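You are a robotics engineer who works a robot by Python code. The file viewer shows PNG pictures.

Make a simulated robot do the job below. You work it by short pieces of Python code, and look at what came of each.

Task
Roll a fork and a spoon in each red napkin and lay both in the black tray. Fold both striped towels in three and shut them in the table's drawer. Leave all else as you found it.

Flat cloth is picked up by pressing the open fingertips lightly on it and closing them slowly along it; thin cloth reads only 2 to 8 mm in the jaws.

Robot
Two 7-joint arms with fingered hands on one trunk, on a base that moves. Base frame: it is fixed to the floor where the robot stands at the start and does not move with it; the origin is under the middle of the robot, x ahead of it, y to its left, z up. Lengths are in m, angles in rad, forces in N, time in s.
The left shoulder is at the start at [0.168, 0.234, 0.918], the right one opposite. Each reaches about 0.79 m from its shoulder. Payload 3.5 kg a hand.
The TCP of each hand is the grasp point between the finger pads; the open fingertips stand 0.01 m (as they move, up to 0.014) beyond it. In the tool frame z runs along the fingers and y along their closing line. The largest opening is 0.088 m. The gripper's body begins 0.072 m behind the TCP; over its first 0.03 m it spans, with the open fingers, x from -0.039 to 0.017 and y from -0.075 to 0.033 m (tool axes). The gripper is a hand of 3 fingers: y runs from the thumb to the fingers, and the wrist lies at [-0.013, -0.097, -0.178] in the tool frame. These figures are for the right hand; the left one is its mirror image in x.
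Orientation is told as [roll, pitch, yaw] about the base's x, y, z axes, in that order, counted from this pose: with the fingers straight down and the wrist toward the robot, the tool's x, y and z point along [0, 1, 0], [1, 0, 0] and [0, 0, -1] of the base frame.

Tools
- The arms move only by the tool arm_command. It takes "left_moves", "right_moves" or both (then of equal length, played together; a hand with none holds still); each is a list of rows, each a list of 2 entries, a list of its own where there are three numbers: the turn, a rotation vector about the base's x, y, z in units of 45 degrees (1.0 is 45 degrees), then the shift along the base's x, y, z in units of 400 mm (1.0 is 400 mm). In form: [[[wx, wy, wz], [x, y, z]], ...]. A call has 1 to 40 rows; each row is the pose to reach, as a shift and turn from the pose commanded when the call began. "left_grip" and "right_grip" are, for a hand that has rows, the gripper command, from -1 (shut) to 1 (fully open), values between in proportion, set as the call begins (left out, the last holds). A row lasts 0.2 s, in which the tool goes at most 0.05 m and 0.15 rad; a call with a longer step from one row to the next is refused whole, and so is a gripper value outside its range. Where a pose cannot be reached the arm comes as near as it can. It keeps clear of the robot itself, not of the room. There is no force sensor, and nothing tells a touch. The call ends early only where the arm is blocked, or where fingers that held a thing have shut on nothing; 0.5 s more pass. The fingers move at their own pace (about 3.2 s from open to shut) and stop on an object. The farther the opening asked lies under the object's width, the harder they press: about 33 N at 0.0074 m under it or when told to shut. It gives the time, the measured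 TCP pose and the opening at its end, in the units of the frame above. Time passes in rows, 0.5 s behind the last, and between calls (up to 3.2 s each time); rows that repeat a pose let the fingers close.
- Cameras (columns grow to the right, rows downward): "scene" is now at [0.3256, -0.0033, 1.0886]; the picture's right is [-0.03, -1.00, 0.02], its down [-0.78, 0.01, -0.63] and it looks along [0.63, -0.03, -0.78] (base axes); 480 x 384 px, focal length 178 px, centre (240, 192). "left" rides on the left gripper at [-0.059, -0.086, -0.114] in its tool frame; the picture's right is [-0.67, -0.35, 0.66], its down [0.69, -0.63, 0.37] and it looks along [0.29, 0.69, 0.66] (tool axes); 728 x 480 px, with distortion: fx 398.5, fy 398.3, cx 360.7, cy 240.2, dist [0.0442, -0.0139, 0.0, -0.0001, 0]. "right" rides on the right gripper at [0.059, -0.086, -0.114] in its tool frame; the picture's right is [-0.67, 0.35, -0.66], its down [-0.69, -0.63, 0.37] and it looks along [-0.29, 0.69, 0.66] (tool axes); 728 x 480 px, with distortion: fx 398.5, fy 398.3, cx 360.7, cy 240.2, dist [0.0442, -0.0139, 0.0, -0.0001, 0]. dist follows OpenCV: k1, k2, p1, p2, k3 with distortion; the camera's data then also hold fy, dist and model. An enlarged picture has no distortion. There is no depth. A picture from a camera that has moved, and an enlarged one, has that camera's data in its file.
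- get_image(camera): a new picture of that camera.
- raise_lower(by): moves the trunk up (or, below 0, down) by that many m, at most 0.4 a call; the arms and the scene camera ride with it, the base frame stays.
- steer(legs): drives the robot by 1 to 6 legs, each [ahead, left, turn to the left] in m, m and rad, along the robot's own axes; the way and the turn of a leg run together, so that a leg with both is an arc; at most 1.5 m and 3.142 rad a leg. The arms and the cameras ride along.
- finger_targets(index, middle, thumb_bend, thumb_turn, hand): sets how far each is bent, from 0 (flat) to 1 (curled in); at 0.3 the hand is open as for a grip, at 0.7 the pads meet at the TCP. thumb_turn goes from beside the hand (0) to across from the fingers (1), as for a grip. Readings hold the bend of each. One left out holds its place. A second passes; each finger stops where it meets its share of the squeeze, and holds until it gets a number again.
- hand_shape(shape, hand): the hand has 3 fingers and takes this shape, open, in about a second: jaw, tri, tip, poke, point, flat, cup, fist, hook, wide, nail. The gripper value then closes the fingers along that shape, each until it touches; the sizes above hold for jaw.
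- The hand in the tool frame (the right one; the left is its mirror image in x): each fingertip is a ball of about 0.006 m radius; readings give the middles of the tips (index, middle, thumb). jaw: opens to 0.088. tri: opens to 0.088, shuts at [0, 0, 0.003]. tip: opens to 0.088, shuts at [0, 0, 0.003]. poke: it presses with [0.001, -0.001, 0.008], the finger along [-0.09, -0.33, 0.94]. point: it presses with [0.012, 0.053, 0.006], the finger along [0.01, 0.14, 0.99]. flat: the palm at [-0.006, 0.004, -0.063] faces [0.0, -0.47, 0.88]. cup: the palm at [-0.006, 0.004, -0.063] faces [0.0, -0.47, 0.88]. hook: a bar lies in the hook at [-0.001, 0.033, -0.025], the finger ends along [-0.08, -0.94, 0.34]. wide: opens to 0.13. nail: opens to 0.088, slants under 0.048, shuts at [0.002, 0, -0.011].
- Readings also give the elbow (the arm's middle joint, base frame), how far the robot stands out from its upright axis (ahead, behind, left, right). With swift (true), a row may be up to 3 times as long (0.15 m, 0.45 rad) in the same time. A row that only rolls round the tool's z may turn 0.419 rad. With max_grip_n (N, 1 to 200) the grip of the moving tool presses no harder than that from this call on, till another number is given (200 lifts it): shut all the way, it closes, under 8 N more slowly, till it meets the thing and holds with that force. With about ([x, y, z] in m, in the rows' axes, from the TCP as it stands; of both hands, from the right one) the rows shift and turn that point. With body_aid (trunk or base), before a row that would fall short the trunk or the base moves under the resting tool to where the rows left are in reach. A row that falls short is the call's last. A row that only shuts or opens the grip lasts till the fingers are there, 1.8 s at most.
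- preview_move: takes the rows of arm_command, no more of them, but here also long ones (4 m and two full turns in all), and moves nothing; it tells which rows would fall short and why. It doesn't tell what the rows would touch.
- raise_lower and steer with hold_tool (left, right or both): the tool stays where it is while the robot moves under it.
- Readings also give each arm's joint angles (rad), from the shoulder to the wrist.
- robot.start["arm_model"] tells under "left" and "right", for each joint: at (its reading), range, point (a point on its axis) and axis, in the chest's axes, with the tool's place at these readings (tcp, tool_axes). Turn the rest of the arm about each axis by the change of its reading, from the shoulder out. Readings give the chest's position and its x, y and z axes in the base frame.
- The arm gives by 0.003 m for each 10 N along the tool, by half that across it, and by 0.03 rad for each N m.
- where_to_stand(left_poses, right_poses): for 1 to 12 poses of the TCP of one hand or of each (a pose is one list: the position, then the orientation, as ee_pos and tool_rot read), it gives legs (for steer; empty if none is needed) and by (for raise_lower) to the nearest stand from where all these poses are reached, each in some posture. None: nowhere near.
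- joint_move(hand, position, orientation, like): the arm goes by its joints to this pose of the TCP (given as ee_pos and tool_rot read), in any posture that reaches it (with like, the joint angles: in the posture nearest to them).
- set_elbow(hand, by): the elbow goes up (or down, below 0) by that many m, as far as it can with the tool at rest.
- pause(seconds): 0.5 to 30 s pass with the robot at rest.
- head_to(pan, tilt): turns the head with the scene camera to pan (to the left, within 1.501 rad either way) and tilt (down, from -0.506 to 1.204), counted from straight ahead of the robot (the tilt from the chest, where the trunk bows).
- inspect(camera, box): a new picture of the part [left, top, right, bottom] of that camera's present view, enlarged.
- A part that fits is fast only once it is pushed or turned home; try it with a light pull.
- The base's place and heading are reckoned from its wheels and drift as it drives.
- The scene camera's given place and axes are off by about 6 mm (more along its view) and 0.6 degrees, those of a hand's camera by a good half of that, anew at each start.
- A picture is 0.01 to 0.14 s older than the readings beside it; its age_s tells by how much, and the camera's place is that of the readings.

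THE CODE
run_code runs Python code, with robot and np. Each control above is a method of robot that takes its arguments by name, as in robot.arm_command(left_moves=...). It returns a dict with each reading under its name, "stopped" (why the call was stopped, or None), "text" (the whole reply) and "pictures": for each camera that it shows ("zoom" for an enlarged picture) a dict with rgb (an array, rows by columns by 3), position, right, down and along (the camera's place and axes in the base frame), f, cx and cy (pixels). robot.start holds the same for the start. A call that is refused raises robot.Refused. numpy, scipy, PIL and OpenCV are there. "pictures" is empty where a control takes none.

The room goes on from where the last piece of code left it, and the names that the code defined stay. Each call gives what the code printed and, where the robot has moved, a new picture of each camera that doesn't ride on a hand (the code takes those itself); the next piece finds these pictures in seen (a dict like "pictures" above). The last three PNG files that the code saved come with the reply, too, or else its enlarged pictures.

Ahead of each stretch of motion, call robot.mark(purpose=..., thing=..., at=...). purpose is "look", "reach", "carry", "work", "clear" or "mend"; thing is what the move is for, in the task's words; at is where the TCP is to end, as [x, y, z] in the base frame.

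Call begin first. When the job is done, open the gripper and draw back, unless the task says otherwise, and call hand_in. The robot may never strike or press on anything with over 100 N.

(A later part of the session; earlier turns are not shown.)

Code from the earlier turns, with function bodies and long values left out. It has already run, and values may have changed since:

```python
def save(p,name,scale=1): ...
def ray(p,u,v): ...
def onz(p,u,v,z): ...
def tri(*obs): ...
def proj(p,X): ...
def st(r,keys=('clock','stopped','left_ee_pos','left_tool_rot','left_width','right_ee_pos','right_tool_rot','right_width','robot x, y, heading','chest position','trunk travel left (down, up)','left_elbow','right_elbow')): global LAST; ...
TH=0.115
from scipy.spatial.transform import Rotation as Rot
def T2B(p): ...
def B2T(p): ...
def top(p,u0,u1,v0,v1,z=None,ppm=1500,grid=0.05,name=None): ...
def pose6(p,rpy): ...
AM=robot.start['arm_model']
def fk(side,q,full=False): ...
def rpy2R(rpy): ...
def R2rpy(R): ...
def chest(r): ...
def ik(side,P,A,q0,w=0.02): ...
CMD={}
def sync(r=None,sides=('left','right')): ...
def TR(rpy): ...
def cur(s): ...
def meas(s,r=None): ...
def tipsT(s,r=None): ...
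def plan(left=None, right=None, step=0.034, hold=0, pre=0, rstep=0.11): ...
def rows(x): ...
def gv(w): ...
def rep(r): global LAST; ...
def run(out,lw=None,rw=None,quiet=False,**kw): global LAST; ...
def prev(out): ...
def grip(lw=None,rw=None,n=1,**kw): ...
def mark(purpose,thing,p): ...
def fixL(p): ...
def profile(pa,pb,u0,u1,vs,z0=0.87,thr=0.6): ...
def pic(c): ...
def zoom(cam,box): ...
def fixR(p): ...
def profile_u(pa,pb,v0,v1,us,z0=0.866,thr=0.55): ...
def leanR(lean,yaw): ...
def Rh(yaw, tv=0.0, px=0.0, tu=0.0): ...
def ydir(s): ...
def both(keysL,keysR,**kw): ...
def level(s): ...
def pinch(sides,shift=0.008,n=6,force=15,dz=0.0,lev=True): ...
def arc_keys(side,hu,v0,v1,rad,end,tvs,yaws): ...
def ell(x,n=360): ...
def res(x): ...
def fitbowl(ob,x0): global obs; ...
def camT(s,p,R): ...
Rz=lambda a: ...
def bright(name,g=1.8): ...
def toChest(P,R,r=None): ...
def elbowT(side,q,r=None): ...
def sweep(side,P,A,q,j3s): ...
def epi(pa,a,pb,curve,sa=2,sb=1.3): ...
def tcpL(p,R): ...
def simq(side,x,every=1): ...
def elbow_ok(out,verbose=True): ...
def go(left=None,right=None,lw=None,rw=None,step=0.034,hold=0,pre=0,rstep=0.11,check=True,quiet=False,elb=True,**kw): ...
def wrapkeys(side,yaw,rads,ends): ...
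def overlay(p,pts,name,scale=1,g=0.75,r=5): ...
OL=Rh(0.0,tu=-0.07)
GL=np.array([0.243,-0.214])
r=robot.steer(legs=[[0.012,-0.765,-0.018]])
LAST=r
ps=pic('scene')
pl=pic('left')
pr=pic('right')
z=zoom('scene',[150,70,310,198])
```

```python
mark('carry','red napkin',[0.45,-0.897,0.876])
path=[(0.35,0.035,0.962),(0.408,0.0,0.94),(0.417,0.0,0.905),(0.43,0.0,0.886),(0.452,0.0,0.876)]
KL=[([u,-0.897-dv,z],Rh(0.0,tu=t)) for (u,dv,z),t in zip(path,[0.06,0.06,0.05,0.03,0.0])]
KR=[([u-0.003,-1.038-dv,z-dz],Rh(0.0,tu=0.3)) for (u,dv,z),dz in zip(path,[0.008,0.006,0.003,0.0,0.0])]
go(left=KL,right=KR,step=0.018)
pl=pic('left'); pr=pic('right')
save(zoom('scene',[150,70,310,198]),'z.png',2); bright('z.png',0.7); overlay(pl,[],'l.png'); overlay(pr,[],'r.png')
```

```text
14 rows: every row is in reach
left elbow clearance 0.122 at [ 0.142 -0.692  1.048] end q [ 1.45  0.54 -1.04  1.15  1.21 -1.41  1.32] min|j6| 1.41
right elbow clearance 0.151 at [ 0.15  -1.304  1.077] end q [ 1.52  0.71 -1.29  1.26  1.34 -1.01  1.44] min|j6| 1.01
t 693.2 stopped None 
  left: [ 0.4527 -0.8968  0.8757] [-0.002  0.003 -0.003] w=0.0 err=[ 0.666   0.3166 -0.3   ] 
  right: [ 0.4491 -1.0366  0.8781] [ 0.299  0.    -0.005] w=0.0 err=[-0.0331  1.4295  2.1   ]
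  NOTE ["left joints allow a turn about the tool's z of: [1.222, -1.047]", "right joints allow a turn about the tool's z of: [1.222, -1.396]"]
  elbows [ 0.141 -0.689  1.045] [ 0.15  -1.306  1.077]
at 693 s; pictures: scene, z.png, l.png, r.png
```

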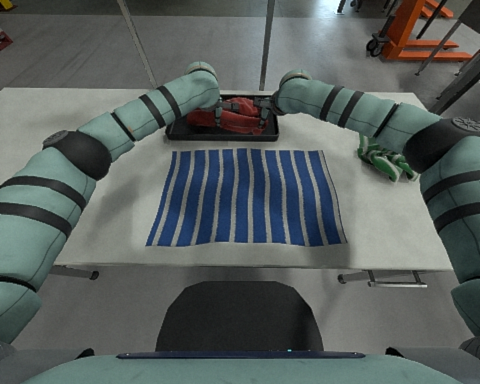

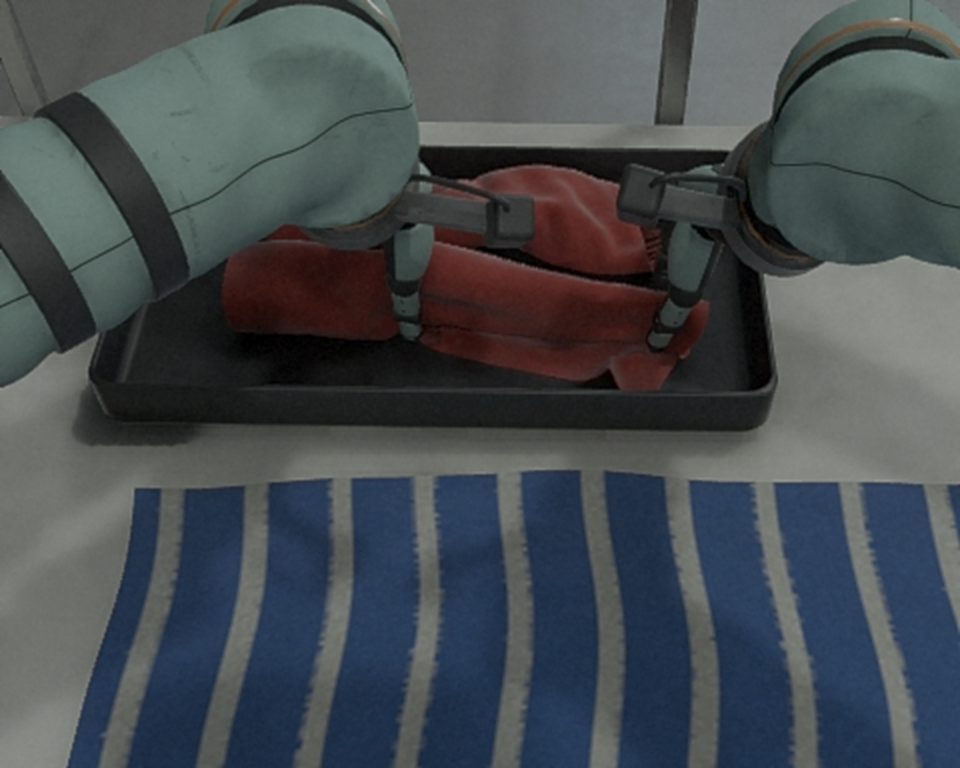

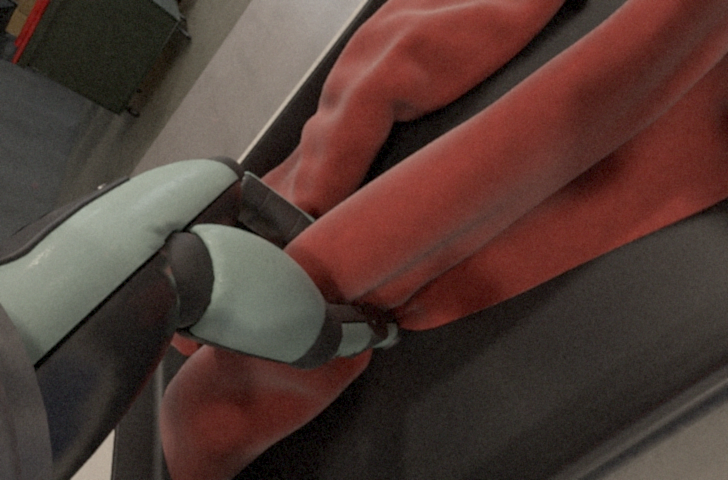

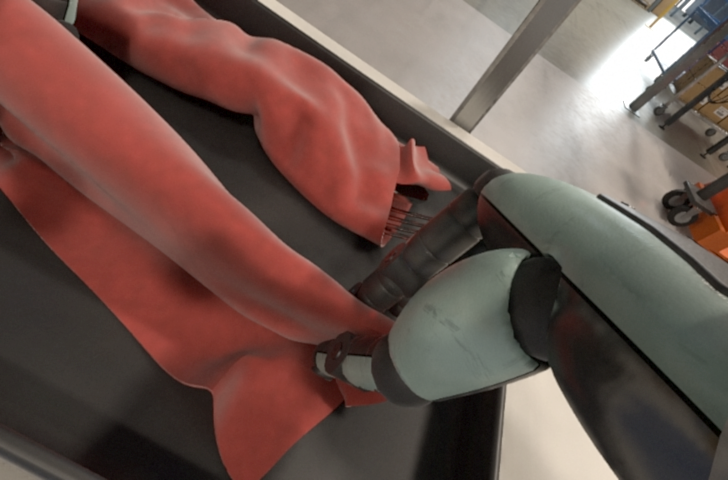

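```python
go(left=[([0.442,-0.897,0.876],Rh(0.0,tu=0.0))],right=[([0.431,-1.038,0.879],Rh(0.0,tu=0.3))],step=0.009,quiet=True)
mark('clear','red napkin',[0.40,-0.86,0.96])
grip(lw=0.054,rw=0.045,n=7)
go(left=[([0.442,-0.896,0.92],Rh(0.0,tu=-0.02)),([0.37,-0.83,0.96],Rh(-0.6,tu=-0.05))],
   right=[([0.431,-1.044,0.92],Rh(0.0,tu=0.28)),([0.33,-1.06,0.96],Rh(0.6,tu=0.15))],step=0.028)
pl=pic('left'); pr=pic('right')
save(zoom('scene',[150,70,310,198]),'z.png',2); bright('z.png',0.7); overlay(pl,[],'l.png'); overlay(pr,[],'r.png')
```

```text
3 rows: every row is in reach
t 697.5 stopped None 
  left: [ 0.4419 -0.8967  0.8759] [-0.002  0.002 -0.005] w=0.0538 err=[-0.1001  0.2641 -0.1   ] 
  right: [ 0.4308 -1.0369  0.8792] [ 0.298  0.    -0.005] w=0.0452 err=[-0.352  1.095  0.2  ]
  NOTE ["left joints allow a turn about the tool's z of: [1.396, -1.047]", "right joints allow a turn about the tool's z of: [1.396, -1.571]"]
8 rows: every row is in reach
left elbow clearance 0.127 at [ 0.142 -0.68   1.053] end q [ 1.28  0.93 -0.74  1.62  1.66 -1.42  0.66] min|j6| 1.42
right elbow clearance 0.168 at [ 0.147 -1.32   1.094] end q [ 1.54  1.08 -1.19  1.85  1.57 -1.04  0.96] min|j6| 1.04
t 700.2 stopped None 
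  left: [ 0.3702 -0.8299  0.96  ] [-0.038 -0.031 -0.597] w=0.0538 err=[0.2124 0.1684 0.    ] 
  right: [ 0.3296 -1.0583  0.96  ] [ 0.12  -0.086  0.595] w=0.0452 err=[-0.5436  1.6391  0.    ]
  NOTE ["left joints allow a turn about the tool's z of: [1.571, -2.269]", "right joints allow a turn about the tool's z of: [2.094, -1.92]"]
  elbows [ 0.09  -0.567  1.06 ] [ 0.106 -1.397  1.126]
at 700 s; pictures: scene, z.png, l.png, r.png
```

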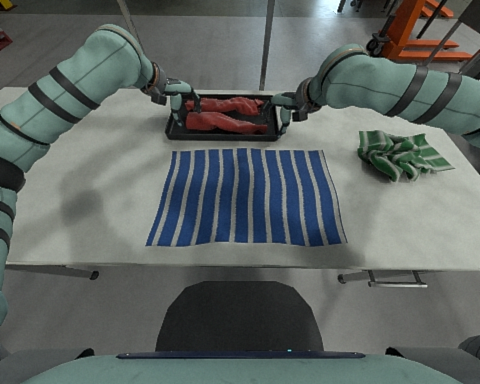

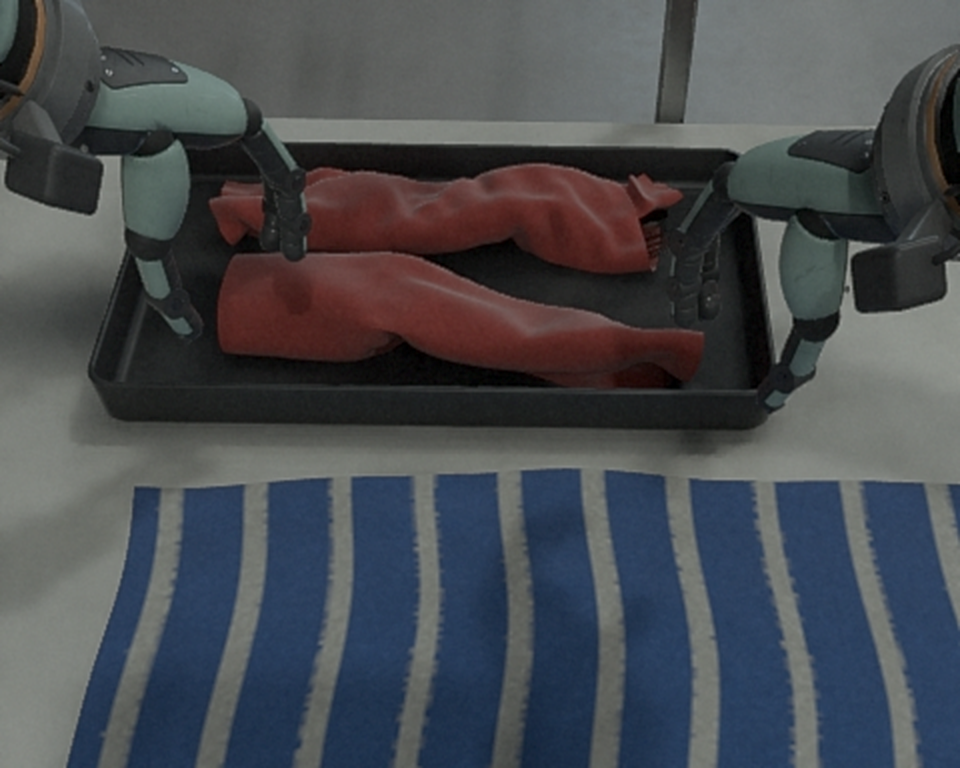

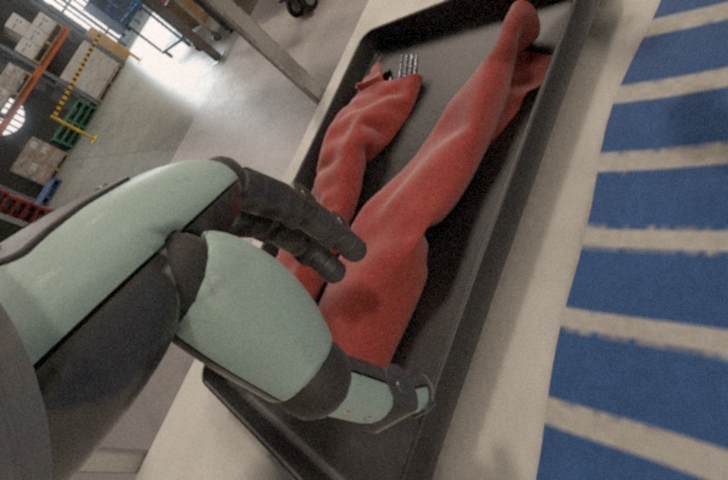

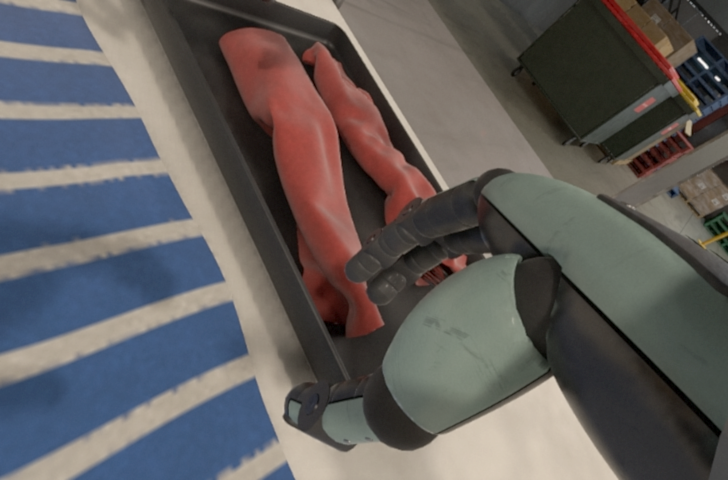

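```python
z1=zoom('right',[270,240,430,360]); save(z1,'z1.png',1); bright('z1.png',0.7)
z2=zoom('left',[430,0,580,150]); save(z2,'z2.png',1); bright('z2.png',0.7)
z=zoom('scene',[130,110,370,302])
top(z,-0.02,0.38,-1.30,-0.70,z=0.863,ppm=1600,grid=0.05,name='t.png'); bright('t.png',0.75)
```

```text
at 700 s; pictures: z1.png, z2.png, t.png
```

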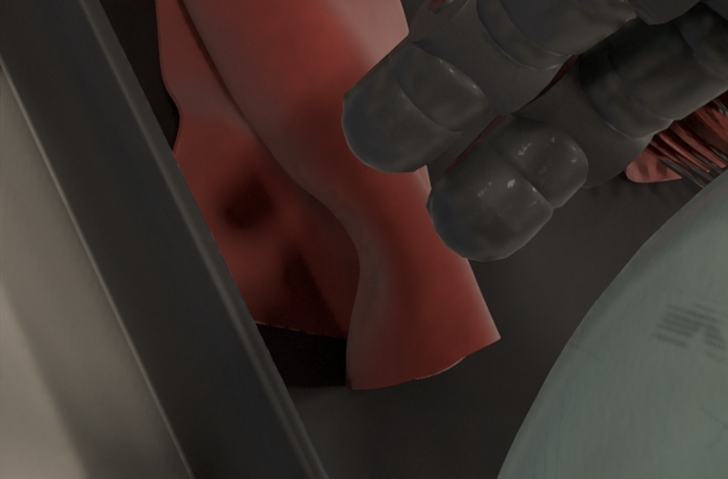

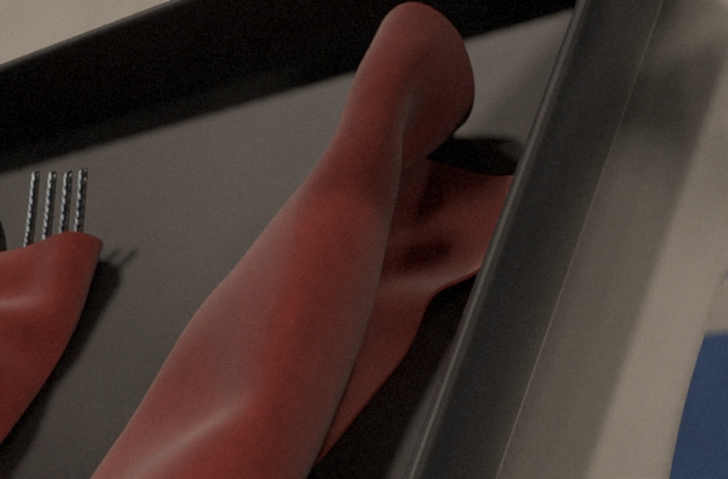

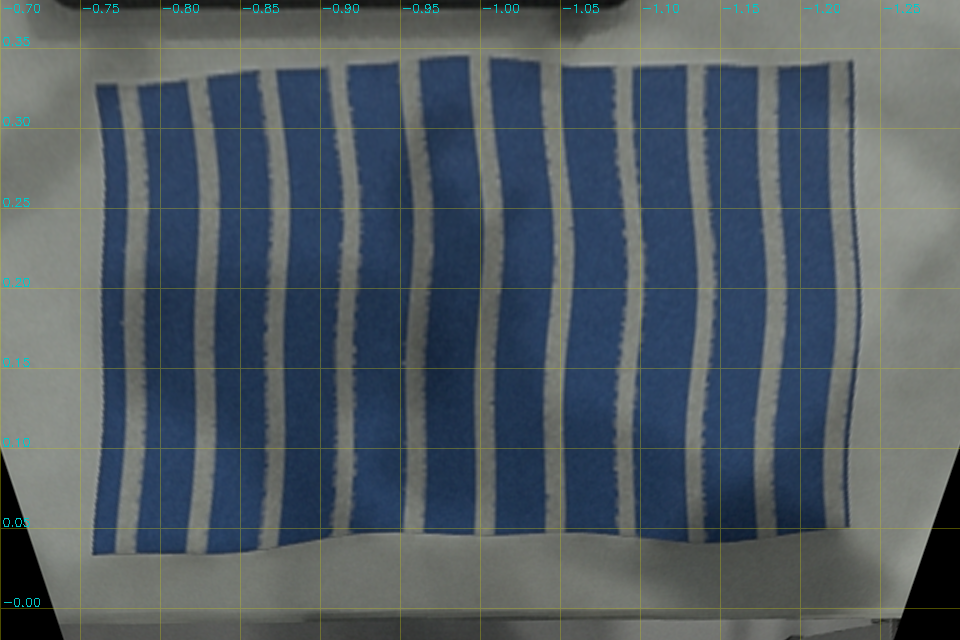

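```python
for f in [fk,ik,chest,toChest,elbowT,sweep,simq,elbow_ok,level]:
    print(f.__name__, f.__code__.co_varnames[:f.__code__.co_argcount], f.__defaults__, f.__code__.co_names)
print(LAST['chest position'],LAST['chest axes'],LAST['trunk travel left (down, up)'],LAST['stands out'])
print(LAST['left_joint angles'],LAST['right_joint angles'])
am=robot.start['arm_model']
for s in ['left','right']:
    print(s,[ (j['range']) for j in am[s]['joints']] if isinstance(am[s],dict) and 'joints' in am[s] else am[s].keys())
```

```text
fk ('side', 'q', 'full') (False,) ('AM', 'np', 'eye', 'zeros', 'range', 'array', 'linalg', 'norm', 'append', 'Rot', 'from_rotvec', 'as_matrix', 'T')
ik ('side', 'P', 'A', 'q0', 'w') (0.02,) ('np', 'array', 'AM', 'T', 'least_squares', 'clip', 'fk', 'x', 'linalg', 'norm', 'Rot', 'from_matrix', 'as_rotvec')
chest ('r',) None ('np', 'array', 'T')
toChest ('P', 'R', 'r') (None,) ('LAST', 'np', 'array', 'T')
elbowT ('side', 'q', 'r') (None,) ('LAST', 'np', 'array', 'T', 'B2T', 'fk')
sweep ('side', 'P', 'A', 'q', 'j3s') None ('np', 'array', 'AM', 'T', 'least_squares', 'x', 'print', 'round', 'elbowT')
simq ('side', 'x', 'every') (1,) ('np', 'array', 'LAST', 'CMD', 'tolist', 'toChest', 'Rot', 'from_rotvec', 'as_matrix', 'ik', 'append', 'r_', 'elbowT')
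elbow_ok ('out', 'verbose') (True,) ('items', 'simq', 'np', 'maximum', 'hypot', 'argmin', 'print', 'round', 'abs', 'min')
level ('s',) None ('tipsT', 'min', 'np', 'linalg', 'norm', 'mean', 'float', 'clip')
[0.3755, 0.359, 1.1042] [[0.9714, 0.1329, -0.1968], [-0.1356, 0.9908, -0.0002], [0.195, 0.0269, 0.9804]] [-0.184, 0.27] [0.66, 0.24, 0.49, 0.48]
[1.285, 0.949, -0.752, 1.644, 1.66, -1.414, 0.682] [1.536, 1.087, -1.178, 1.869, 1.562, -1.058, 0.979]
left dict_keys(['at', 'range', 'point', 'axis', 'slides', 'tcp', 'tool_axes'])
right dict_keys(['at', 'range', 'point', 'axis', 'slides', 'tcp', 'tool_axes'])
at 700 s; pictures: none, as the robot has not moved
```

```python
def fake(u,v,h=0.0,dz=0.0):
    # readings for a base at T(u,v), heading h relative to the table
    x,y,hd=LAST['robot x, y, heading']
    cp=np.array(LAST['chest position']); ca=np.array(LAST['chest axes'])
    Rb=Rot.from_euler('z',hd).as_matrix(); Rn=Rot.from_euler('z',TH+h).as_matrix()
    loc=Rb.T@(cp-np.array([x,y,0])); 
    nb=T2B([u,v,0])
    return {'chest position':(nb+Rn@loc+[0,0,dz]).tolist(),'chest axes':(Rn@Rb.T@ca.T).T.tolist()}
res=ik('left',*toChest(T2B(cur('left')[0]),CMD['left'][1]),np.array(LAST['left_joint angles']))
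print(res)
print(np.round(np.array(AM['left']['range']),2).tolist())
print(np.round(np.array(AM['right']['range']),2).tolist())
def trypath(side,keys,r,q0=None,n=4,verbose=False):
    q=np.array(LAST[side+'_joint angles']) if q0 is None else np.array(q0)
    rg=np.array(AM[side]['range']); out=[]
    for i,(p,R) in enumerate(keys):
        if i==0: subs=[(np.array(p),R)]
        else:
            p0,R0=keys[i-1]; rv=Rot.from_matrix(R@R0.T).as_rotvec()
            subs=[(np.array(p0)+(np.array(p)-p0)*k/n,Rot.from_rotvec(rv*k/n).as_matrix()@R0) for k in range(1,n+1)]
        for pp,RR in subs:
            for _ in range(3 if i==0 else 1):
                q,ep,er=ik(side,*toChest(T2B(pp),RR,r),q)
        e=elbowT(side,q,r); m=np.minimum(q-rg[:,0],rg[:,1]-q)
        out.append((ep,er,e,m.min(),int(m.argmin())+1,q.copy()))
        if verbose: print('  ',side,np.round(p,3),'err %.3f %.2f'%(ep,er),'elb',np.round(e,2),'margin %.2f j%d'%(m.min(),m.argmin()+1),np.round(q,2))
    return out
```

```text
(array([ 1.2871,  0.9367, -0.7544,  1.6157,  1.6663, -1.4135,  0.6625]), np.float64(9.614442562865748e-07), np.float64(5.911535241915994e-06))
[[-1.15, 2.97], [-0.4, 2.57], [-2.57, 2.57], [0.03, 2.51], [-2.86, 2.86], [-2.86, 2.86], [-3.0, 3.0]]
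[[-1.15, 2.97], [-0.4, 2.57], [-2.57, 2.57], [0.03, 2.51], [-2.86, 2.86], [-2.86, 2.86], [-3.0, 3.0]]
at 700 s; pictures: none, as the robot has not moved
```

```python
def foldkeys(u0,u1,v0,v1,yaw0,yaw1,tu1,zend=0.876,hs=0.9):
    vm=(v0+v1)/2; r=abs(v1-v0)/2; sg=np.sign(v1-v0); ks=[]
    for a,f in zip([0,25,55,90,125,155,180],[0,0.05,0.2,0.45,0.7,0.9,1.0]):
        t=np.radians(a); z=0.867+hs*r*np.sin(t)+(zend-0.867)*a/180
        ks.append(([u0+(u1-u0)*a/180,vm-sg*r*np.cos(t),z],Rh(yaw0+(yaw1-yaw0)*f,tu=tu1*f)))
    return ks
for (bu,bv) in [(-0.233,-0.984),(-0.26,-0.93),(-0.26,-0.99)]:
    r=fake(bu,bv); print('STAND',bu,bv)
    print(' left flap')
    trypath('left',[(cur('left')[0],CMD['left'][1])]+foldkeys(0.313,0.325,-0.787,-1.04,-1.57,-1.57,0.3)[::3],r,verbose=True)
    trypath('right',[(cur('right')[0],CMD['right'][1])]+foldkeys(0.05,0.06,-0.787,-1.04,1.57,1.57,0.3)[::3],r,verbose=True)
    print(' right flap')
    trypath('left',[(cur('left')[0],CMD['left'][1])]+foldkeys(0.066,0.055,-1.203,-0.945,-1.57,-1.57,-0.3)[::3],r,verbose=True)
    trypath('right',[(cur('right')[0],CMD['right'][1])]+foldkeys(0.327,0.32,-1.203,-0.945,1.57,1.57,-0.3)[::3],r,verbose=True)
```

```text
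STAND -0.233 -0.984
 left flap
   left [ 0.37 -0.83  0.96] err 0.000 0.00 elb [ 0.09 -0.57  1.06] margin 0.87 j4 [ 1.26  0.98 -0.74  1.65  1.67 -1.41  0.68]
   left [ 0.313 -0.787  0.867] err 0.000 0.00 elb [ 0.07 -0.56  1.  ] margin 0.64 j5 [ 1.03  0.91 -0.6   1.45  2.22 -1.7  -0.49]
   left [ 0.319 -0.914  0.985] err 0.000 0.00 elb [ 0.14 -0.65  1.08] margin 0.61 j5 [ 1.48  0.73 -0.8   1.4   2.25 -1.82 -0.05]
   left [ 0.325 -1.04   0.876] err 0.000 0.00 elb [ 0.15 -0.78  1.05] margin 0.68 j2 [ 1.54  0.28 -0.98  1.01  1.92 -1.68 -0.1 ]
   right [ 0.33 -1.06  0.96] err 0.000 0.00 elb [ 0.1  -1.39  1.12] margin 0.70 j4 [ 1.54  1.04 -1.18  1.82  1.58 -1.05  0.94]
   right [ 0.05  -0.787  0.867] err 0.000 0.00 elb [ 0.15 -1.16  1.06] margin 0.60 j2 [ 1.63  0.2  -1.38  1.85  1.39 -1.11  0.81]
   right [ 0.055 -0.914  0.985] err 0.000 0.00 elb [ 0.15 -1.31  1.13] margin 0.17 j4 [ 1.66  0.74 -1.14  2.34  1.64 -1.08  0.77]
   right [ 0.06  -1.04   0.876] err 0.000 0.00 elb [-0.11 -1.23  0.8 ] margin 0.05 j4 [ 0.28  0.06 -0.11  2.46  2.09 -2.51  0.37]
 right flap
   left [ 0.37 -0.83  0.96] err 0.000 0.00 elb [ 0.09 -0.57  1.06] margin 0.87 j4 [ 1.26  0.98 -0.74  1.65  1.67 -1.41  0.68]
   left [ 0.066 -1.203  0.867] err 0.000 0.00 elb [ 0.12 -0.83  0.99] margin 0.47 j2 [ 1.39  0.07 -1.16  1.73  1.4  -1.4   0.67]
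   left [ 0.06  -1.074  0.988] err 0.000 0.00 elb [ 0.15 -0.7   1.04] margin 0.24 j4 [ 1.43  0.53 -0.89  2.27  1.69 -1.47  0.81]
   left [ 0.055 -0.945  0.876] err 0.002 0.01 elb [-0.11 -0.76  0.8 ] margin 0.05 j4 [ 0.27 -0.02 -0.15  2.46  2.07 -2.59  0.41]
   right [ 0.33 -1.06  0.96] err 0.000 0.00 elb [ 0.1  -1.39  1.12] margin 0.70 j4 [ 1.54  1.04 -1.18  1.82  1.58 -1.05  0.94]
   right [ 0.327 -1.203  0.867] err 0.000 0.00 elb [ 0.08 -1.42  1.05] margin 0.48 j5 [ 1.2   1.02 -0.9   1.34  2.39 -1.52 -0.69]
   right [ 0.324 -1.074  0.988] err 0.000 0.00 elb [ 0.13 -1.34  1.12] margin 0.49 j5 [ 1.61  0.85 -1.05  1.38  2.37 -1.63 -0.22]
   right [ 0.32  -0.945  0.876] err 0.000 0.00 elb [ 0.16 -1.21  1.08] margin 0.78 j5 [ 1.63  0.4  -1.22  1.09  2.08 -1.5  -0.15]
STAND -0.26 -0.93
 left flap
   left [ 0.37 -0.83  0.96] err 0.000 0.00 elb [ 0.1  -0.56  1.06] margin 1.03 j4 [ 1.37  0.81 -0.8   1.49  1.6  -1.42  0.7 ]
   left [ 0.313 -0.787  0.867] err 0.000 0.00 elb [ 0.08 -0.56  1.  ] margin 0.72 j5 [ 1.14  0.75 -0.65  1.31  2.14 -1.69 -0.46]
   left [ 0.319 -0.914  0.985] err 0.000 0.00 elb [ 0.13 -0.65  1.09] margin 0.68 j5 [ 1.58  0.54 -0.81  1.15  2.18 -1.82 -0.1 ]
   left [ 0.325 -1.04   0.876] err 0.001 0.00 elb [ 0.09 -0.85  1.09] margin 0.19 j4 [ 1.77 -0.09 -0.94  0.23  1.95 -1.59 -0.49]
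   right [ 0.33 -1.06  0.96] err 0.000 0.00 elb [ 0.06 -1.36  1.12] margin 0.80 j4 [ 1.48  1.11 -1.13  1.71  1.72 -1.02  0.69]
   right [ 0.05  -0.787  0.867] err 0.000 0.00 elb [ 0.13 -1.16  1.05] margin 0.54 j4 [ 1.55  0.39 -1.35  1.98  1.43 -1.12  0.7 ]
   right [ 0.055 -0.914  0.985] err 0.000 0.00 elb [ 0.09 -1.32  1.12] margin 0.14 j4 [ 1.56  0.95 -1.07  2.37  1.8  -1.04  0.51]
   right [ 0.06  -1.04   0.876] err 0.000 0.00 elb [-0.05 -1.44  1.06] margin 0.10 j4 [ 0.85  1.38 -0.92  2.41  1.97 -0.69 -0.48]
 right flap
   left [ 0.37 -0.83  0.96] err 0.000 0.00 elb [ 0.1  -0.56  1.06] margin 1.03 j4 [ 1.37  0.81 -0.8   1.49  1.6  -1.42  0.7 ]
   left [ 0.066 -1.203  0.867] err 0.000 0.00 elb [ 0.08 -0.82  1.  ] margin 0.32 j2 [ 1.47 -0.08 -1.13  1.41  1.43 -1.31  0.49]
   left [ 0.06  -1.074  0.988] err 0.000 0.00 elb [ 0.13 -0.69  1.04] margin 0.47 j4 [ 1.48  0.38 -0.93  2.04  1.66 -1.44  0.72]
   left [ 0.055 -0.945  0.876] err 0.000 0.00 elb [ 0.02 -0.53  0.93] margin 0.16 j4 [ 0.83  0.76 -0.83  2.35  1.49 -1.16  0.21]
   right [ 0.33 -1.06  0.96] err 0.000 0.00 elb [ 0.06 -1.36  1.12] margin 0.80 j4 [ 1.48  1.11 -1.13  1.71  1.72 -1.02  0.69]
   right [ 0.327 -1.203  0.867] err 0.000 0.00 elb [ 0.06 -1.35  1.05] margin 0.39 j5 [ 1.22  0.99 -0.86  1.08  2.47 -1.69 -0.82]
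   right [ 0.324 -1.074  0.988] err 0.000 0.00 elb [ 0.1  -1.3   1.12] margin 0.43 j5 [ 1.58  0.88 -1.    1.24  2.43 -1.74 -0.34]
   right [ 0.32  -0.945  0.876] err 0.000 0.00 elb [ 0.13 -1.19  1.08] margin 0.75 j5 [ 1.59  0.48 -1.17  1.06  2.11 -1.56 -0.25]
STAND -0.26 -0.99
 left flap
   left [ 0.37 -0.83  0.96] err 0.000 0.00 elb [ 0.08 -0.59  1.06] margin 1.01 j4 [ 1.29  0.93 -0.74  1.5   1.68 -1.4   0.57]
   left [ 0.313 -0.787  0.867] err 0.000 0.00 elb [ 0.06 -0.59  1.  ] margin 0.63 j5 [ 1.09  0.85 -0.59  1.28  2.23 -1.76 -0.55]
   left [ 0.319 -0.914  0.985] err 0.000 0.00 elb [ 0.12 -0.67  1.08] margin 0.61 j5 [ 1.51  0.68 -0.78  1.24  2.25 -1.87 -0.13]
   left [ 0.325 -1.04   0.876] err 0.000 0.00 elb [ 0.12 -0.81  1.06] margin 0.62 j2 [ 1.58  0.22 -0.94  0.8   1.93 -1.69 -0.24]
   right [ 0.33 -1.06  0.96] err 0.000 0.00 elb [ 0.09 -1.38  1.12] margin 0.83 j4 [ 1.55  0.97 -1.18  1.68  1.62 -1.05  0.85]
   right [ 0.05  -0.787  0.867] err 0.000 0.00 elb [ 0.12 -1.16  1.06] margin 0.61 j2 [ 1.63  0.2  -1.36  1.76  1.45 -1.08  0.68]
   right [ 0.055 -0.914  0.985] err 0.000 0.00 elb [ 0.12 -1.31  1.12] margin 0.27 j4 [ 1.65  0.74 -1.13  2.24  1.7  -1.07  0.64]
   right [ 0.06  -1.04   0.876] err 0.000 0.00 elb [ 0.01 -1.46  1.04] margin 0.11 j4 [ 1.05  1.19 -1.1   2.41  1.63 -0.68 -0.08]
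 right flap
   left [ 0.37 -0.83  0.96] err 0.000 0.00 elb [ 0.08 -0.59  1.06] margin 1.01 j4 [ 1.29  0.93 -0.74  1.5   1.68 -1.4   0.57]
   left [ 0.066 -1.203  0.867] err 0.000 0.00 elb [ 0.1  -0.82  0.99] margin 0.50 j2 [ 1.38  0.1  -1.13  1.68  1.44 -1.38  0.57]
   left [ 0.06  -1.074  0.988] err 0.000 0.00 elb [ 0.12 -0.69  1.04] margin 0.31 j4 [ 1.4   0.56 -0.87  2.21  1.74 -1.45  0.69]
   left [ 0.055 -0.945  0.876] err 0.000 0.00 elb [-0.03 -0.54  0.94] margin 0.10 j4 [ 0.66  0.92 -0.65  2.41  1.68 -1.16  0.01]
   right [ 0.33 -1.06  0.96] err 0.000 0.00 elb [ 0.09 -1.38  1.12] margin 0.83 j4 [ 1.55  0.97 -1.18  1.68  1.62 -1.05  0.85]
   right [ 0.327 -1.203  0.867] err 0.000 0.00 elb [ 0.07 -1.4   1.04] margin 0.48 j5 [ 1.25  0.93 -0.89  1.17  2.39 -1.59 -0.72]
   right [ 0.324 -1.074  0.988] err 0.000 0.00 elb [ 0.12 -1.32  1.12] margin 0.49 j5 [ 1.63  0.76 -1.03  1.21  2.38 -1.69 -0.27]
   right [ 0.32  -0.945  0.876] err 0.000 0.00 elb [ 0.13 -1.19  1.08] margin 0.69 j2 [ 1.66  0.29 -1.19  0.86  2.11 -1.54 -0.27]
at 700 s; pictures: none, as the robot has not moved
```

```python
GL=np.array([0.308,-0.789]); GR=np.array([0.051,-0.790])
OL=Rh(-1.57,tv=-0.03); OR=Rh(1.57,tv=-0.03)
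mark('reach','striped towel',[*GL,0.868])
go(left=[([0.33,-0.80,0.94],Rh(-1.15)),([*GL,0.895],OL)],right=[([0.16,-0.93,0.945],Rh(1.2,tu=0.05)),([*GR,0.895],OR)],lw=0.034,rw=0.034,step=0.04)
pl=pic('left'); pr=pic('right')
tl=tipsT('left'); tr=tipsT('right'); print(tl,tr)
pts=[[*t[:2],0.863] for t in tl]+[[*t[:2],0.863] for t in tr]
overlay(pl,pts,'l.png'); overlay(pr,pts,'r.png')
```

```text
11 rows: every row is in reach
left elbow clearance 0.085 at [ 0.068 -0.559  1.011] end q [ 1.08  0.91 -0.6   1.49  2.23 -1.71 -0.44] min|j6| 1.41
right elbow clearance 0.161 at [ 0.158 -1.156  1.087] end q [ 1.7   0.25 -1.35  1.92  1.43 -1.15  0.87] min|j6| 1.05
t 703.4 stopped None 
  left: [ 0.3078 -0.7875  0.8946] [ 0.024  0.    -1.569] w=0.0355 err=[-0.3925  1.4535 -0.4   ] 
  right: [ 0.0508 -0.7889  0.8954] [-0.028  0.     1.573] w=0.0347 err=[-0.3048  1.0368  0.4   ]
  NOTE ["left joints allow a turn about the tool's z of: [1.047, -2.443]", "right joints allow a turn about the tool's z of: [1.047, -1.745]"]
  elbows [ 0.066 -0.554  1.019] [ 0.158 -1.154  1.093]
[[ 0.3028 -0.8099  0.8916]
 [ 0.3162 -0.8105  0.8919]
 [ 0.3072 -0.7637  0.8924]] [[ 0.0459 -0.7657  0.8918]
 [ 0.0595 -0.766   0.891 ]
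 [ 0.0503 -0.8125  0.8936]]
at 703 s; pictures: scene, l.png, r.png
```

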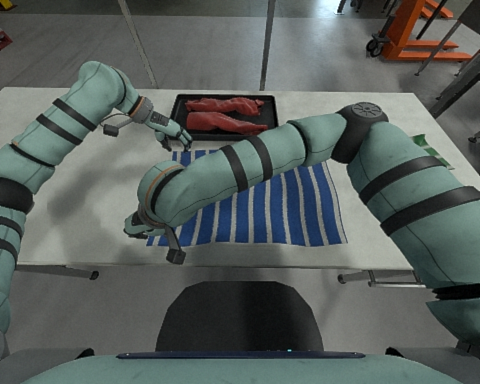

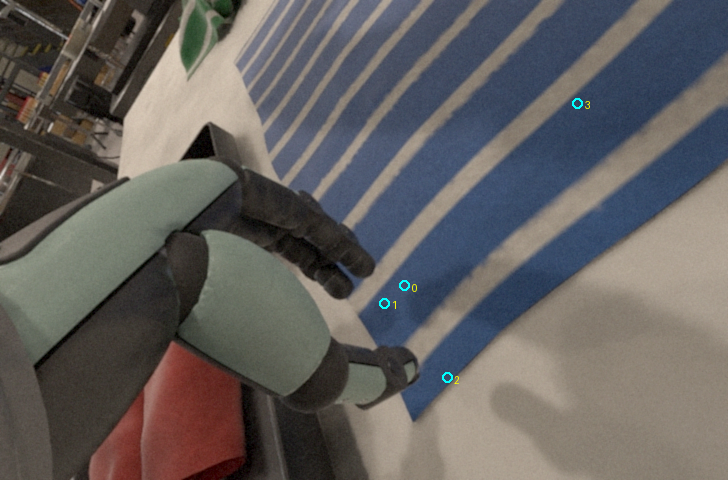

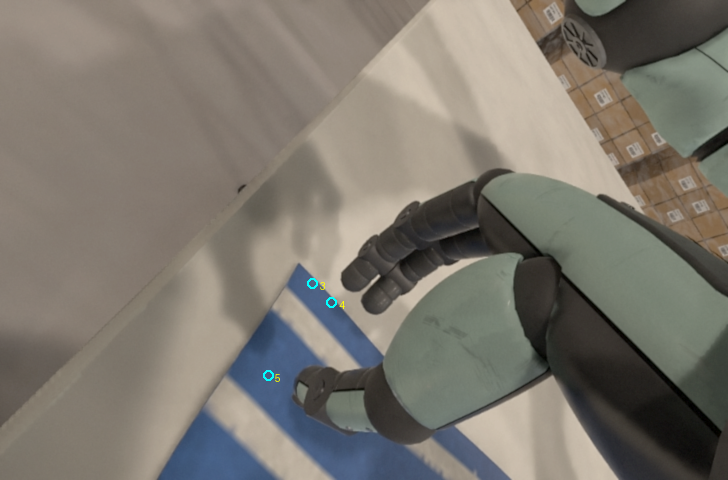

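```python
GL=np.array([0.308,-0.794]); GR=np.array([0.052,-0.795])
go(left=[([*GL,0.8675],OL)],right=[([*GR,0.8675],OR)],step=0.015,quiet=True)
print(tipsT('left'),tipsT('right'))
pinch(['left','right'],shift=0.005,force=15)
mark('work','striped towel',[0.32,-1.04,0.878])
cl=cur('left')[0]; cr=cur('right')[0]; print(cl,cr)
go(left=[([cl[0],-0.800,0.895],OL)],right=[([cr[0],-0.797,0.895],OR)],step=0.012)
pl=pic('left'); pr=pic('right')
overlay(pl,[],'l.png'); overlay(pr,[],'r.png')
```

```text
2 rows: every row is in reach
[[ 0.3022 -0.8159  0.8676]
 [ 0.3156 -0.8165  0.8676]
 [ 0.3066 -0.7697  0.8679]] [[ 0.0466 -0.7707  0.8672]
 [ 0.0605 -0.7706  0.868 ]
 [ 0.0511 -0.8174  0.8689]]
t 706.3 stopped None 
  left: [ 0.3072 -0.7985  0.8709] [ 0.03  -0.009 -1.571] w=0.0 err=[-0.8439  0.387   3.4   ] 
  right: [ 0.0526 -0.789   0.8701] [-0.03  -0.03   1.573] w=0.0051 err=[0.4979 1.0216 2.6   ]
  NOTE ["left joints allow a turn about the tool's z of: [1.222, -2.443]", "right joints allow a turn about the tool's z of: [1.396, -1.745]"]
left [[-0.0058, 0.0023, 0.004], [0.0085, 0.0028, 0.0031], [-0.0005, -0.01, 0.0028]] [0.7, 0.71, 0.7, 1.0]
right [[0.0049, 0.0012, 0.0026], [-0.01, 0.0004, 0.0015], [0.0002, -0.0098, 0.0013]] [0.72, 0.72, 0.64, 1.0]
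[ 0.308  -0.799   0.8675] [ 0.052  -0.79    0.8675]
3 rows: every row is in reach
left elbow clearance 0.079 at [ 0.068 -0.564  1.005] end q [ 1.11  0.9  -0.64  1.49  2.22 -1.68 -0.44] min|j6| 1.65
right elbow clearance 0.147 at [ 0.156 -1.162  1.073] end q [ 1.7   0.28 -1.36  1.94  1.43 -1.12  0.87] min|j6| 1.1
t 707.5 stopped stopped in row 3 (right hand): the held thing left the tool; the commanded pose is now the measured one 
  left: [ 0.3075 -0.7992  0.8941] [ 0.026  0.    -1.571] w=0.0 err=[-0.5587  0.7804 -0.9   ] 
  right: [ 0.0522 -0.7954  0.8942] [-0.03  -0.003  1.573] w=0.0 err=[-0.0054  1.5753 -0.8   ]
  NOTE ["left joints allow a turn about the tool's z of: [1.047, -2.443]", "right joints allow a turn about the tool's z of: [1.222, -1.745]", 'stopped in row 3 (right hand): the held thing left the tool; the commanded pose is now the measured one']
  elbows [ 0.071 -0.559  1.017] [ 0.159 -1.161  1.092]
Traceback (most recent call last):
  File "code276", line 8, in <module>
    go(left=[([cl[0],-0.800,0.895],OL)],right=[([cr[0],-0.797,0.895],OR)],step=0.012)
    ~~^^^^^^^^^^^^^^^^^^^^^^^^^^^^^^^^^^^^^^^^^^^^^^^^^^^^^^^^^^^^^^^^^^^^^^^^^^^^^^^
  File "code172", line 27, in go
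    if r['stopped']: raise RuntimeError('stopped: '+str(r['stopped']))
                     ^^^^^^^^^^^^^^^^^^^^^^^^^^^^^^^^^^^^^^^^^^^^^^^^^
RuntimeError: stopped: stopped in row 3 (right hand): the held thing left the tool; the commanded pose is now the measured one
at 707 s; pictures: scene
```

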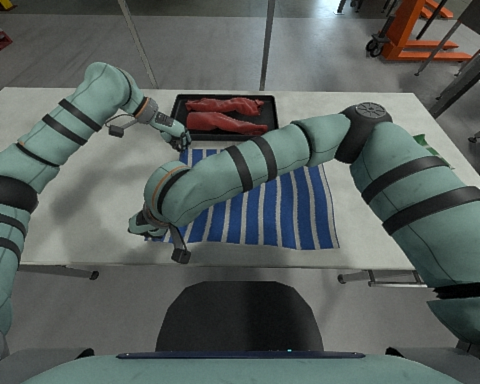

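```python
pl=pic('left'); pr=pic('right')
print(LAST['left_fingertips'],LAST['left_bend'],LAST['right_fingertips'],LAST['right_bend'])
overlay(pl,[],'l.png'); overlay(pr,[],'r.png')
z=zoom('scene',[120,110,360,302])
top(z,-0.02,0.38,-1.30,-0.70,z=0.863,ppm=1600,grid=0.05,name='t.png'); bright('t.png',0.75)
```

```text
[[-0.0029, 0.0032, 0.0034], [0.0086, 0.0023, 0.0031], [0.001, -0.0078, 0.003]] [0.7, 0.71, 0.7, 1.0] [[0.0049, -0.0034, 0.0019], [-0.0074, -0.0028, 0.0019], [-0.001, -0.0027, -0.0001]] [0.72, 0.73, 0.69, 1.0]
at 707 s; pictures: l.png, r.png, t.png
```

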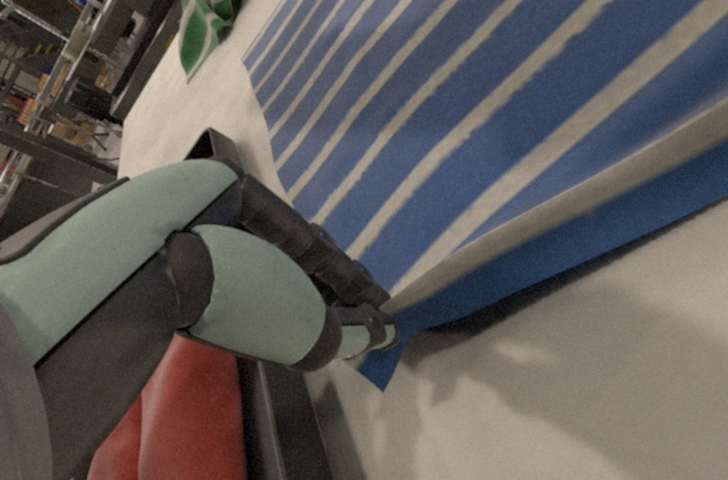

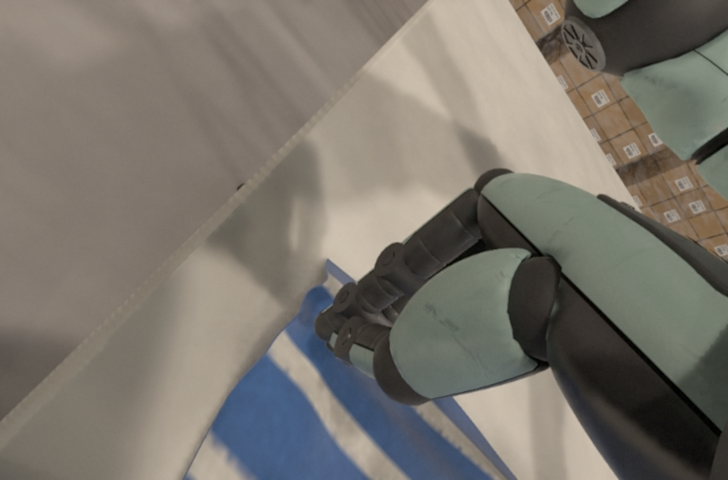

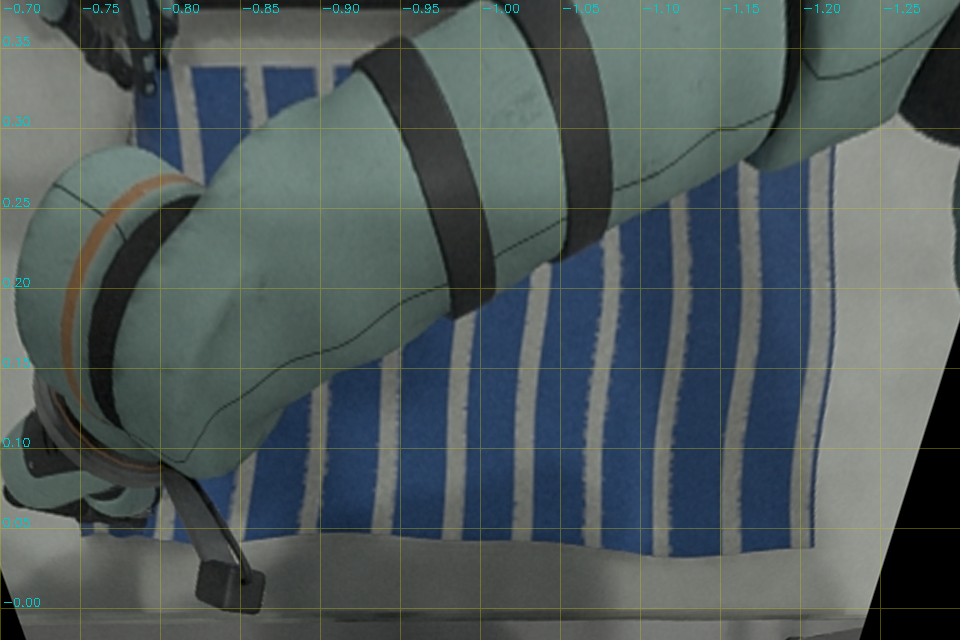

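```python
mark('mend','striped towel',[0.06,-0.79,0.868])
go(right=[([0.06,-0.795,0.895],OR)],rw=0.036,hold=4,quiet=True)
pr=pic('right'); tr=tipsT('right'); print(tr)
overlay(pr,[[*t[:2],0.863] for t in tr],'r.png')
top(pr,0.0,0.14,-0.87,-0.71,z=0.863,ppm=5000,grid=0.02,name='tr.png')
```

```text
5 rows: every row is in reach
[[ 0.0546 -0.7707  0.8907]
 [ 0.0694 -0.7707  0.8917]
 [ 0.0605 -0.8197  0.8919]]
at 709 s; pictures: scene, r.png, tr.png
```

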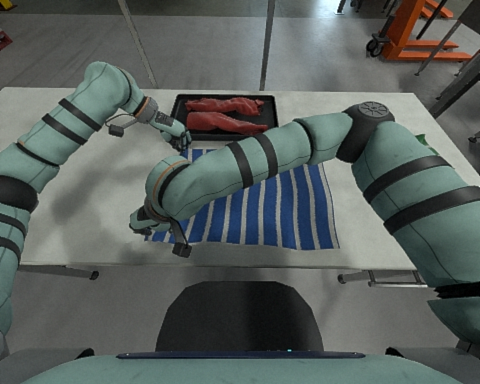

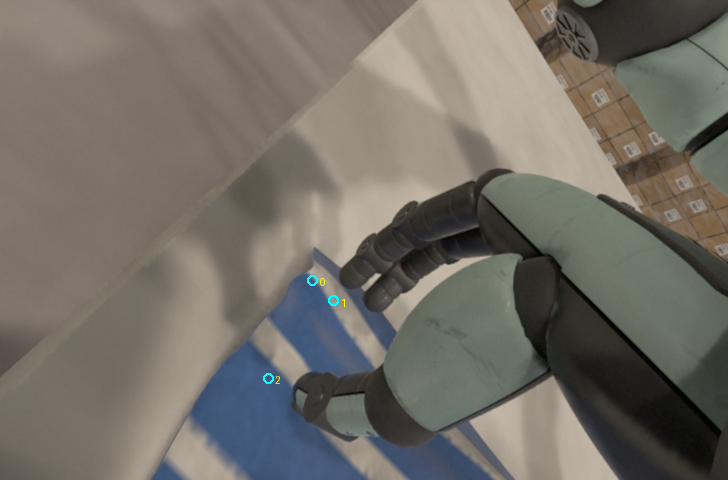

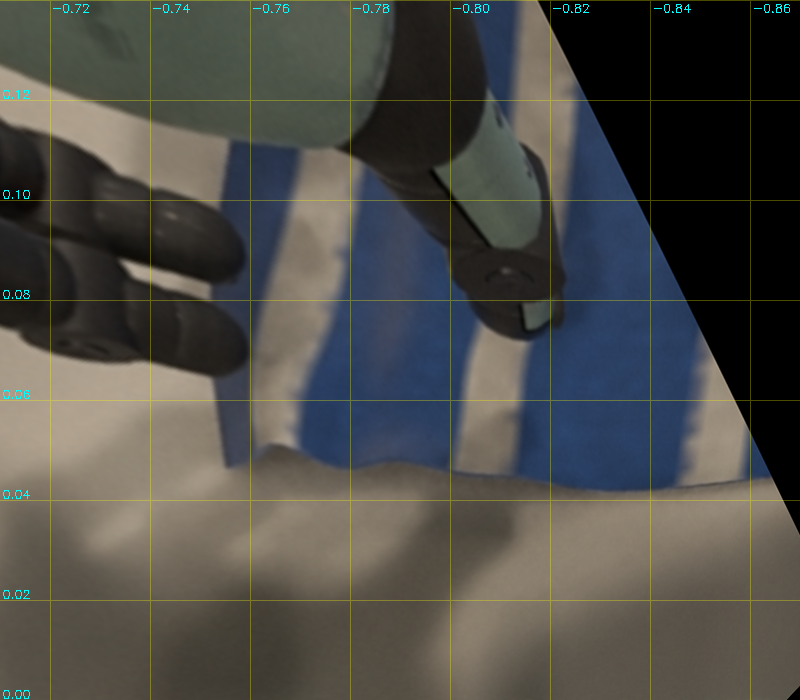

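```python
GR=np.array([0.067,-0.793])
go(right=[([*GR,0.867],OR)],rw=0.042,step=0.012,quiet=True)
print(tipsT('right'))
pinch(['right'],shift=0.003,force=15,n=7)
pr0=pic('right'); overlay(pr0,[],'r0.png')
cr=cur('right')[0]; print(cr)
go(right=[([cr[0]-0.002,-0.797,0.895],OR)],step=0.01)
print(LAST['right_fingertips'],LAST['right_bend'])
pl=pic('left'); pr=pic('right')
overlay(pl,[],'l.png'); overlay(pr,[],'r.png')
```

```text
3 rows: every row is in reach
[[ 0.0617 -0.7655  0.8671]
 [ 0.0754 -0.7657  0.8669]
 [ 0.0661 -0.8213  0.8686]]
t 711.8 stopped None 
  left: [ 0.3076 -0.7997  0.8944] [ 0.026 -0.002 -1.571] w=0.0 err=[ 0.1 -0.5  0.3] 
  right: [ 0.0667 -0.7902  0.8708] [-0.026 -0.021  1.566] w=0.0 err=[-0.3015 -0.1994  3.8   ]
  NOTE ["right joints allow a turn about the tool's z of: [1.396, -1.745]"]
right [[0.0041, -0.0022, 0.0027], [-0.0073, -0.0019, 0.0026], [-0.0011, -0.0125, 0.0016]] [0.72, 0.72, 0.64, 1.0]
[ 0.067 -0.79   0.867]
3 rows: every row is in reach
right elbow clearance 0.148 at [ 0.157 -1.166  1.074] end q [ 1.7   0.29 -1.36  1.91  1.45 -1.11  0.81] min|j6| 1.08
t 713.1 stopped None 
  left: [ 0.3079 -0.7991  0.8943] [ 0.026 -0.002 -1.571] w=0.0 err=[0.4 0.1 0.2] 
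  right: [ 0.0651 -0.7967  0.8948] [-0.026 -0.005  1.566] w=0.0 err=[ 0.0821  0.2838 -0.2   ]
  NOTE ["right joints allow a turn about the tool's z of: [1.222, -1.745]"]
  elbows [ 0.071 -0.559  1.017] [ 0.16  -1.168  1.093]
[[0.0054, -0.0018, 0.0022], [-0.0074, -0.0014, 0.0027], [-0.0011, -0.0125, 0.0016]] [0.72, 0.72, 0.64, 1.0]
at 713 s; pictures: scene, r0.png, l.png, r.png
```

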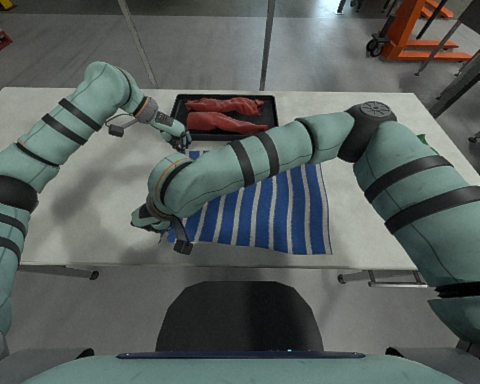

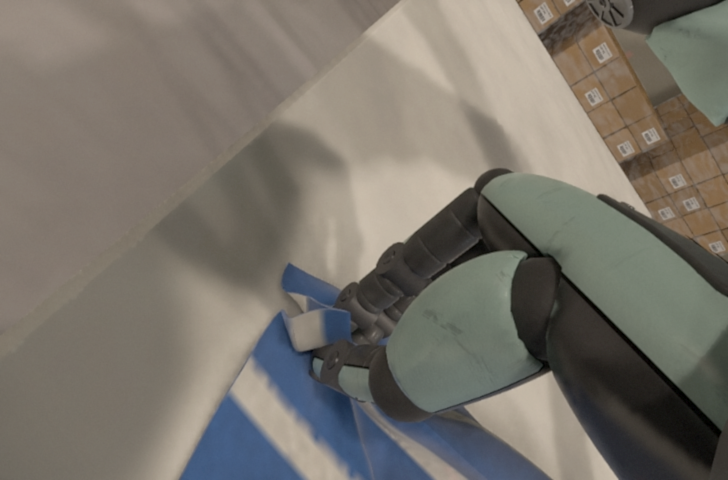

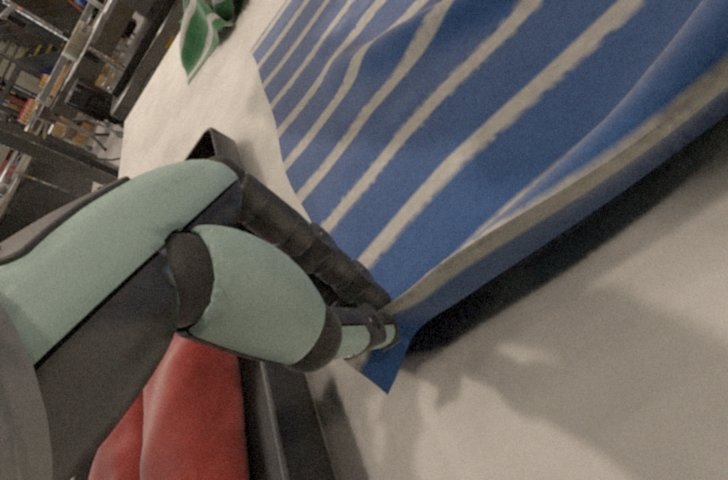

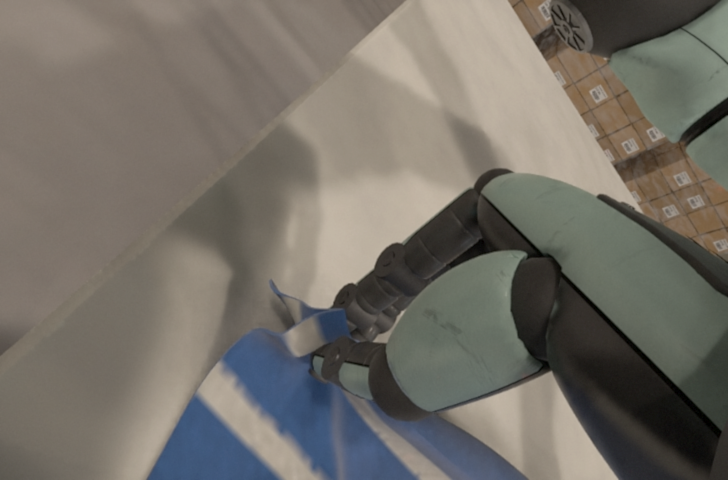

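```python
z=zoom('scene',[120,110,360,302])
top(z,-0.02,0.38,-1.30,-0.70,z=0.863,ppm=1600,grid=0.05,name='t.png'); bright('t.png',0.75)
top(pl,-0.02,0.38,-1.30,-0.70,z=0.863,ppm=1600,grid=0.05,name='tl.png'); bright('tl.png',0.75)
```

```text
at 713 s; pictures: t.png, tl.png
```

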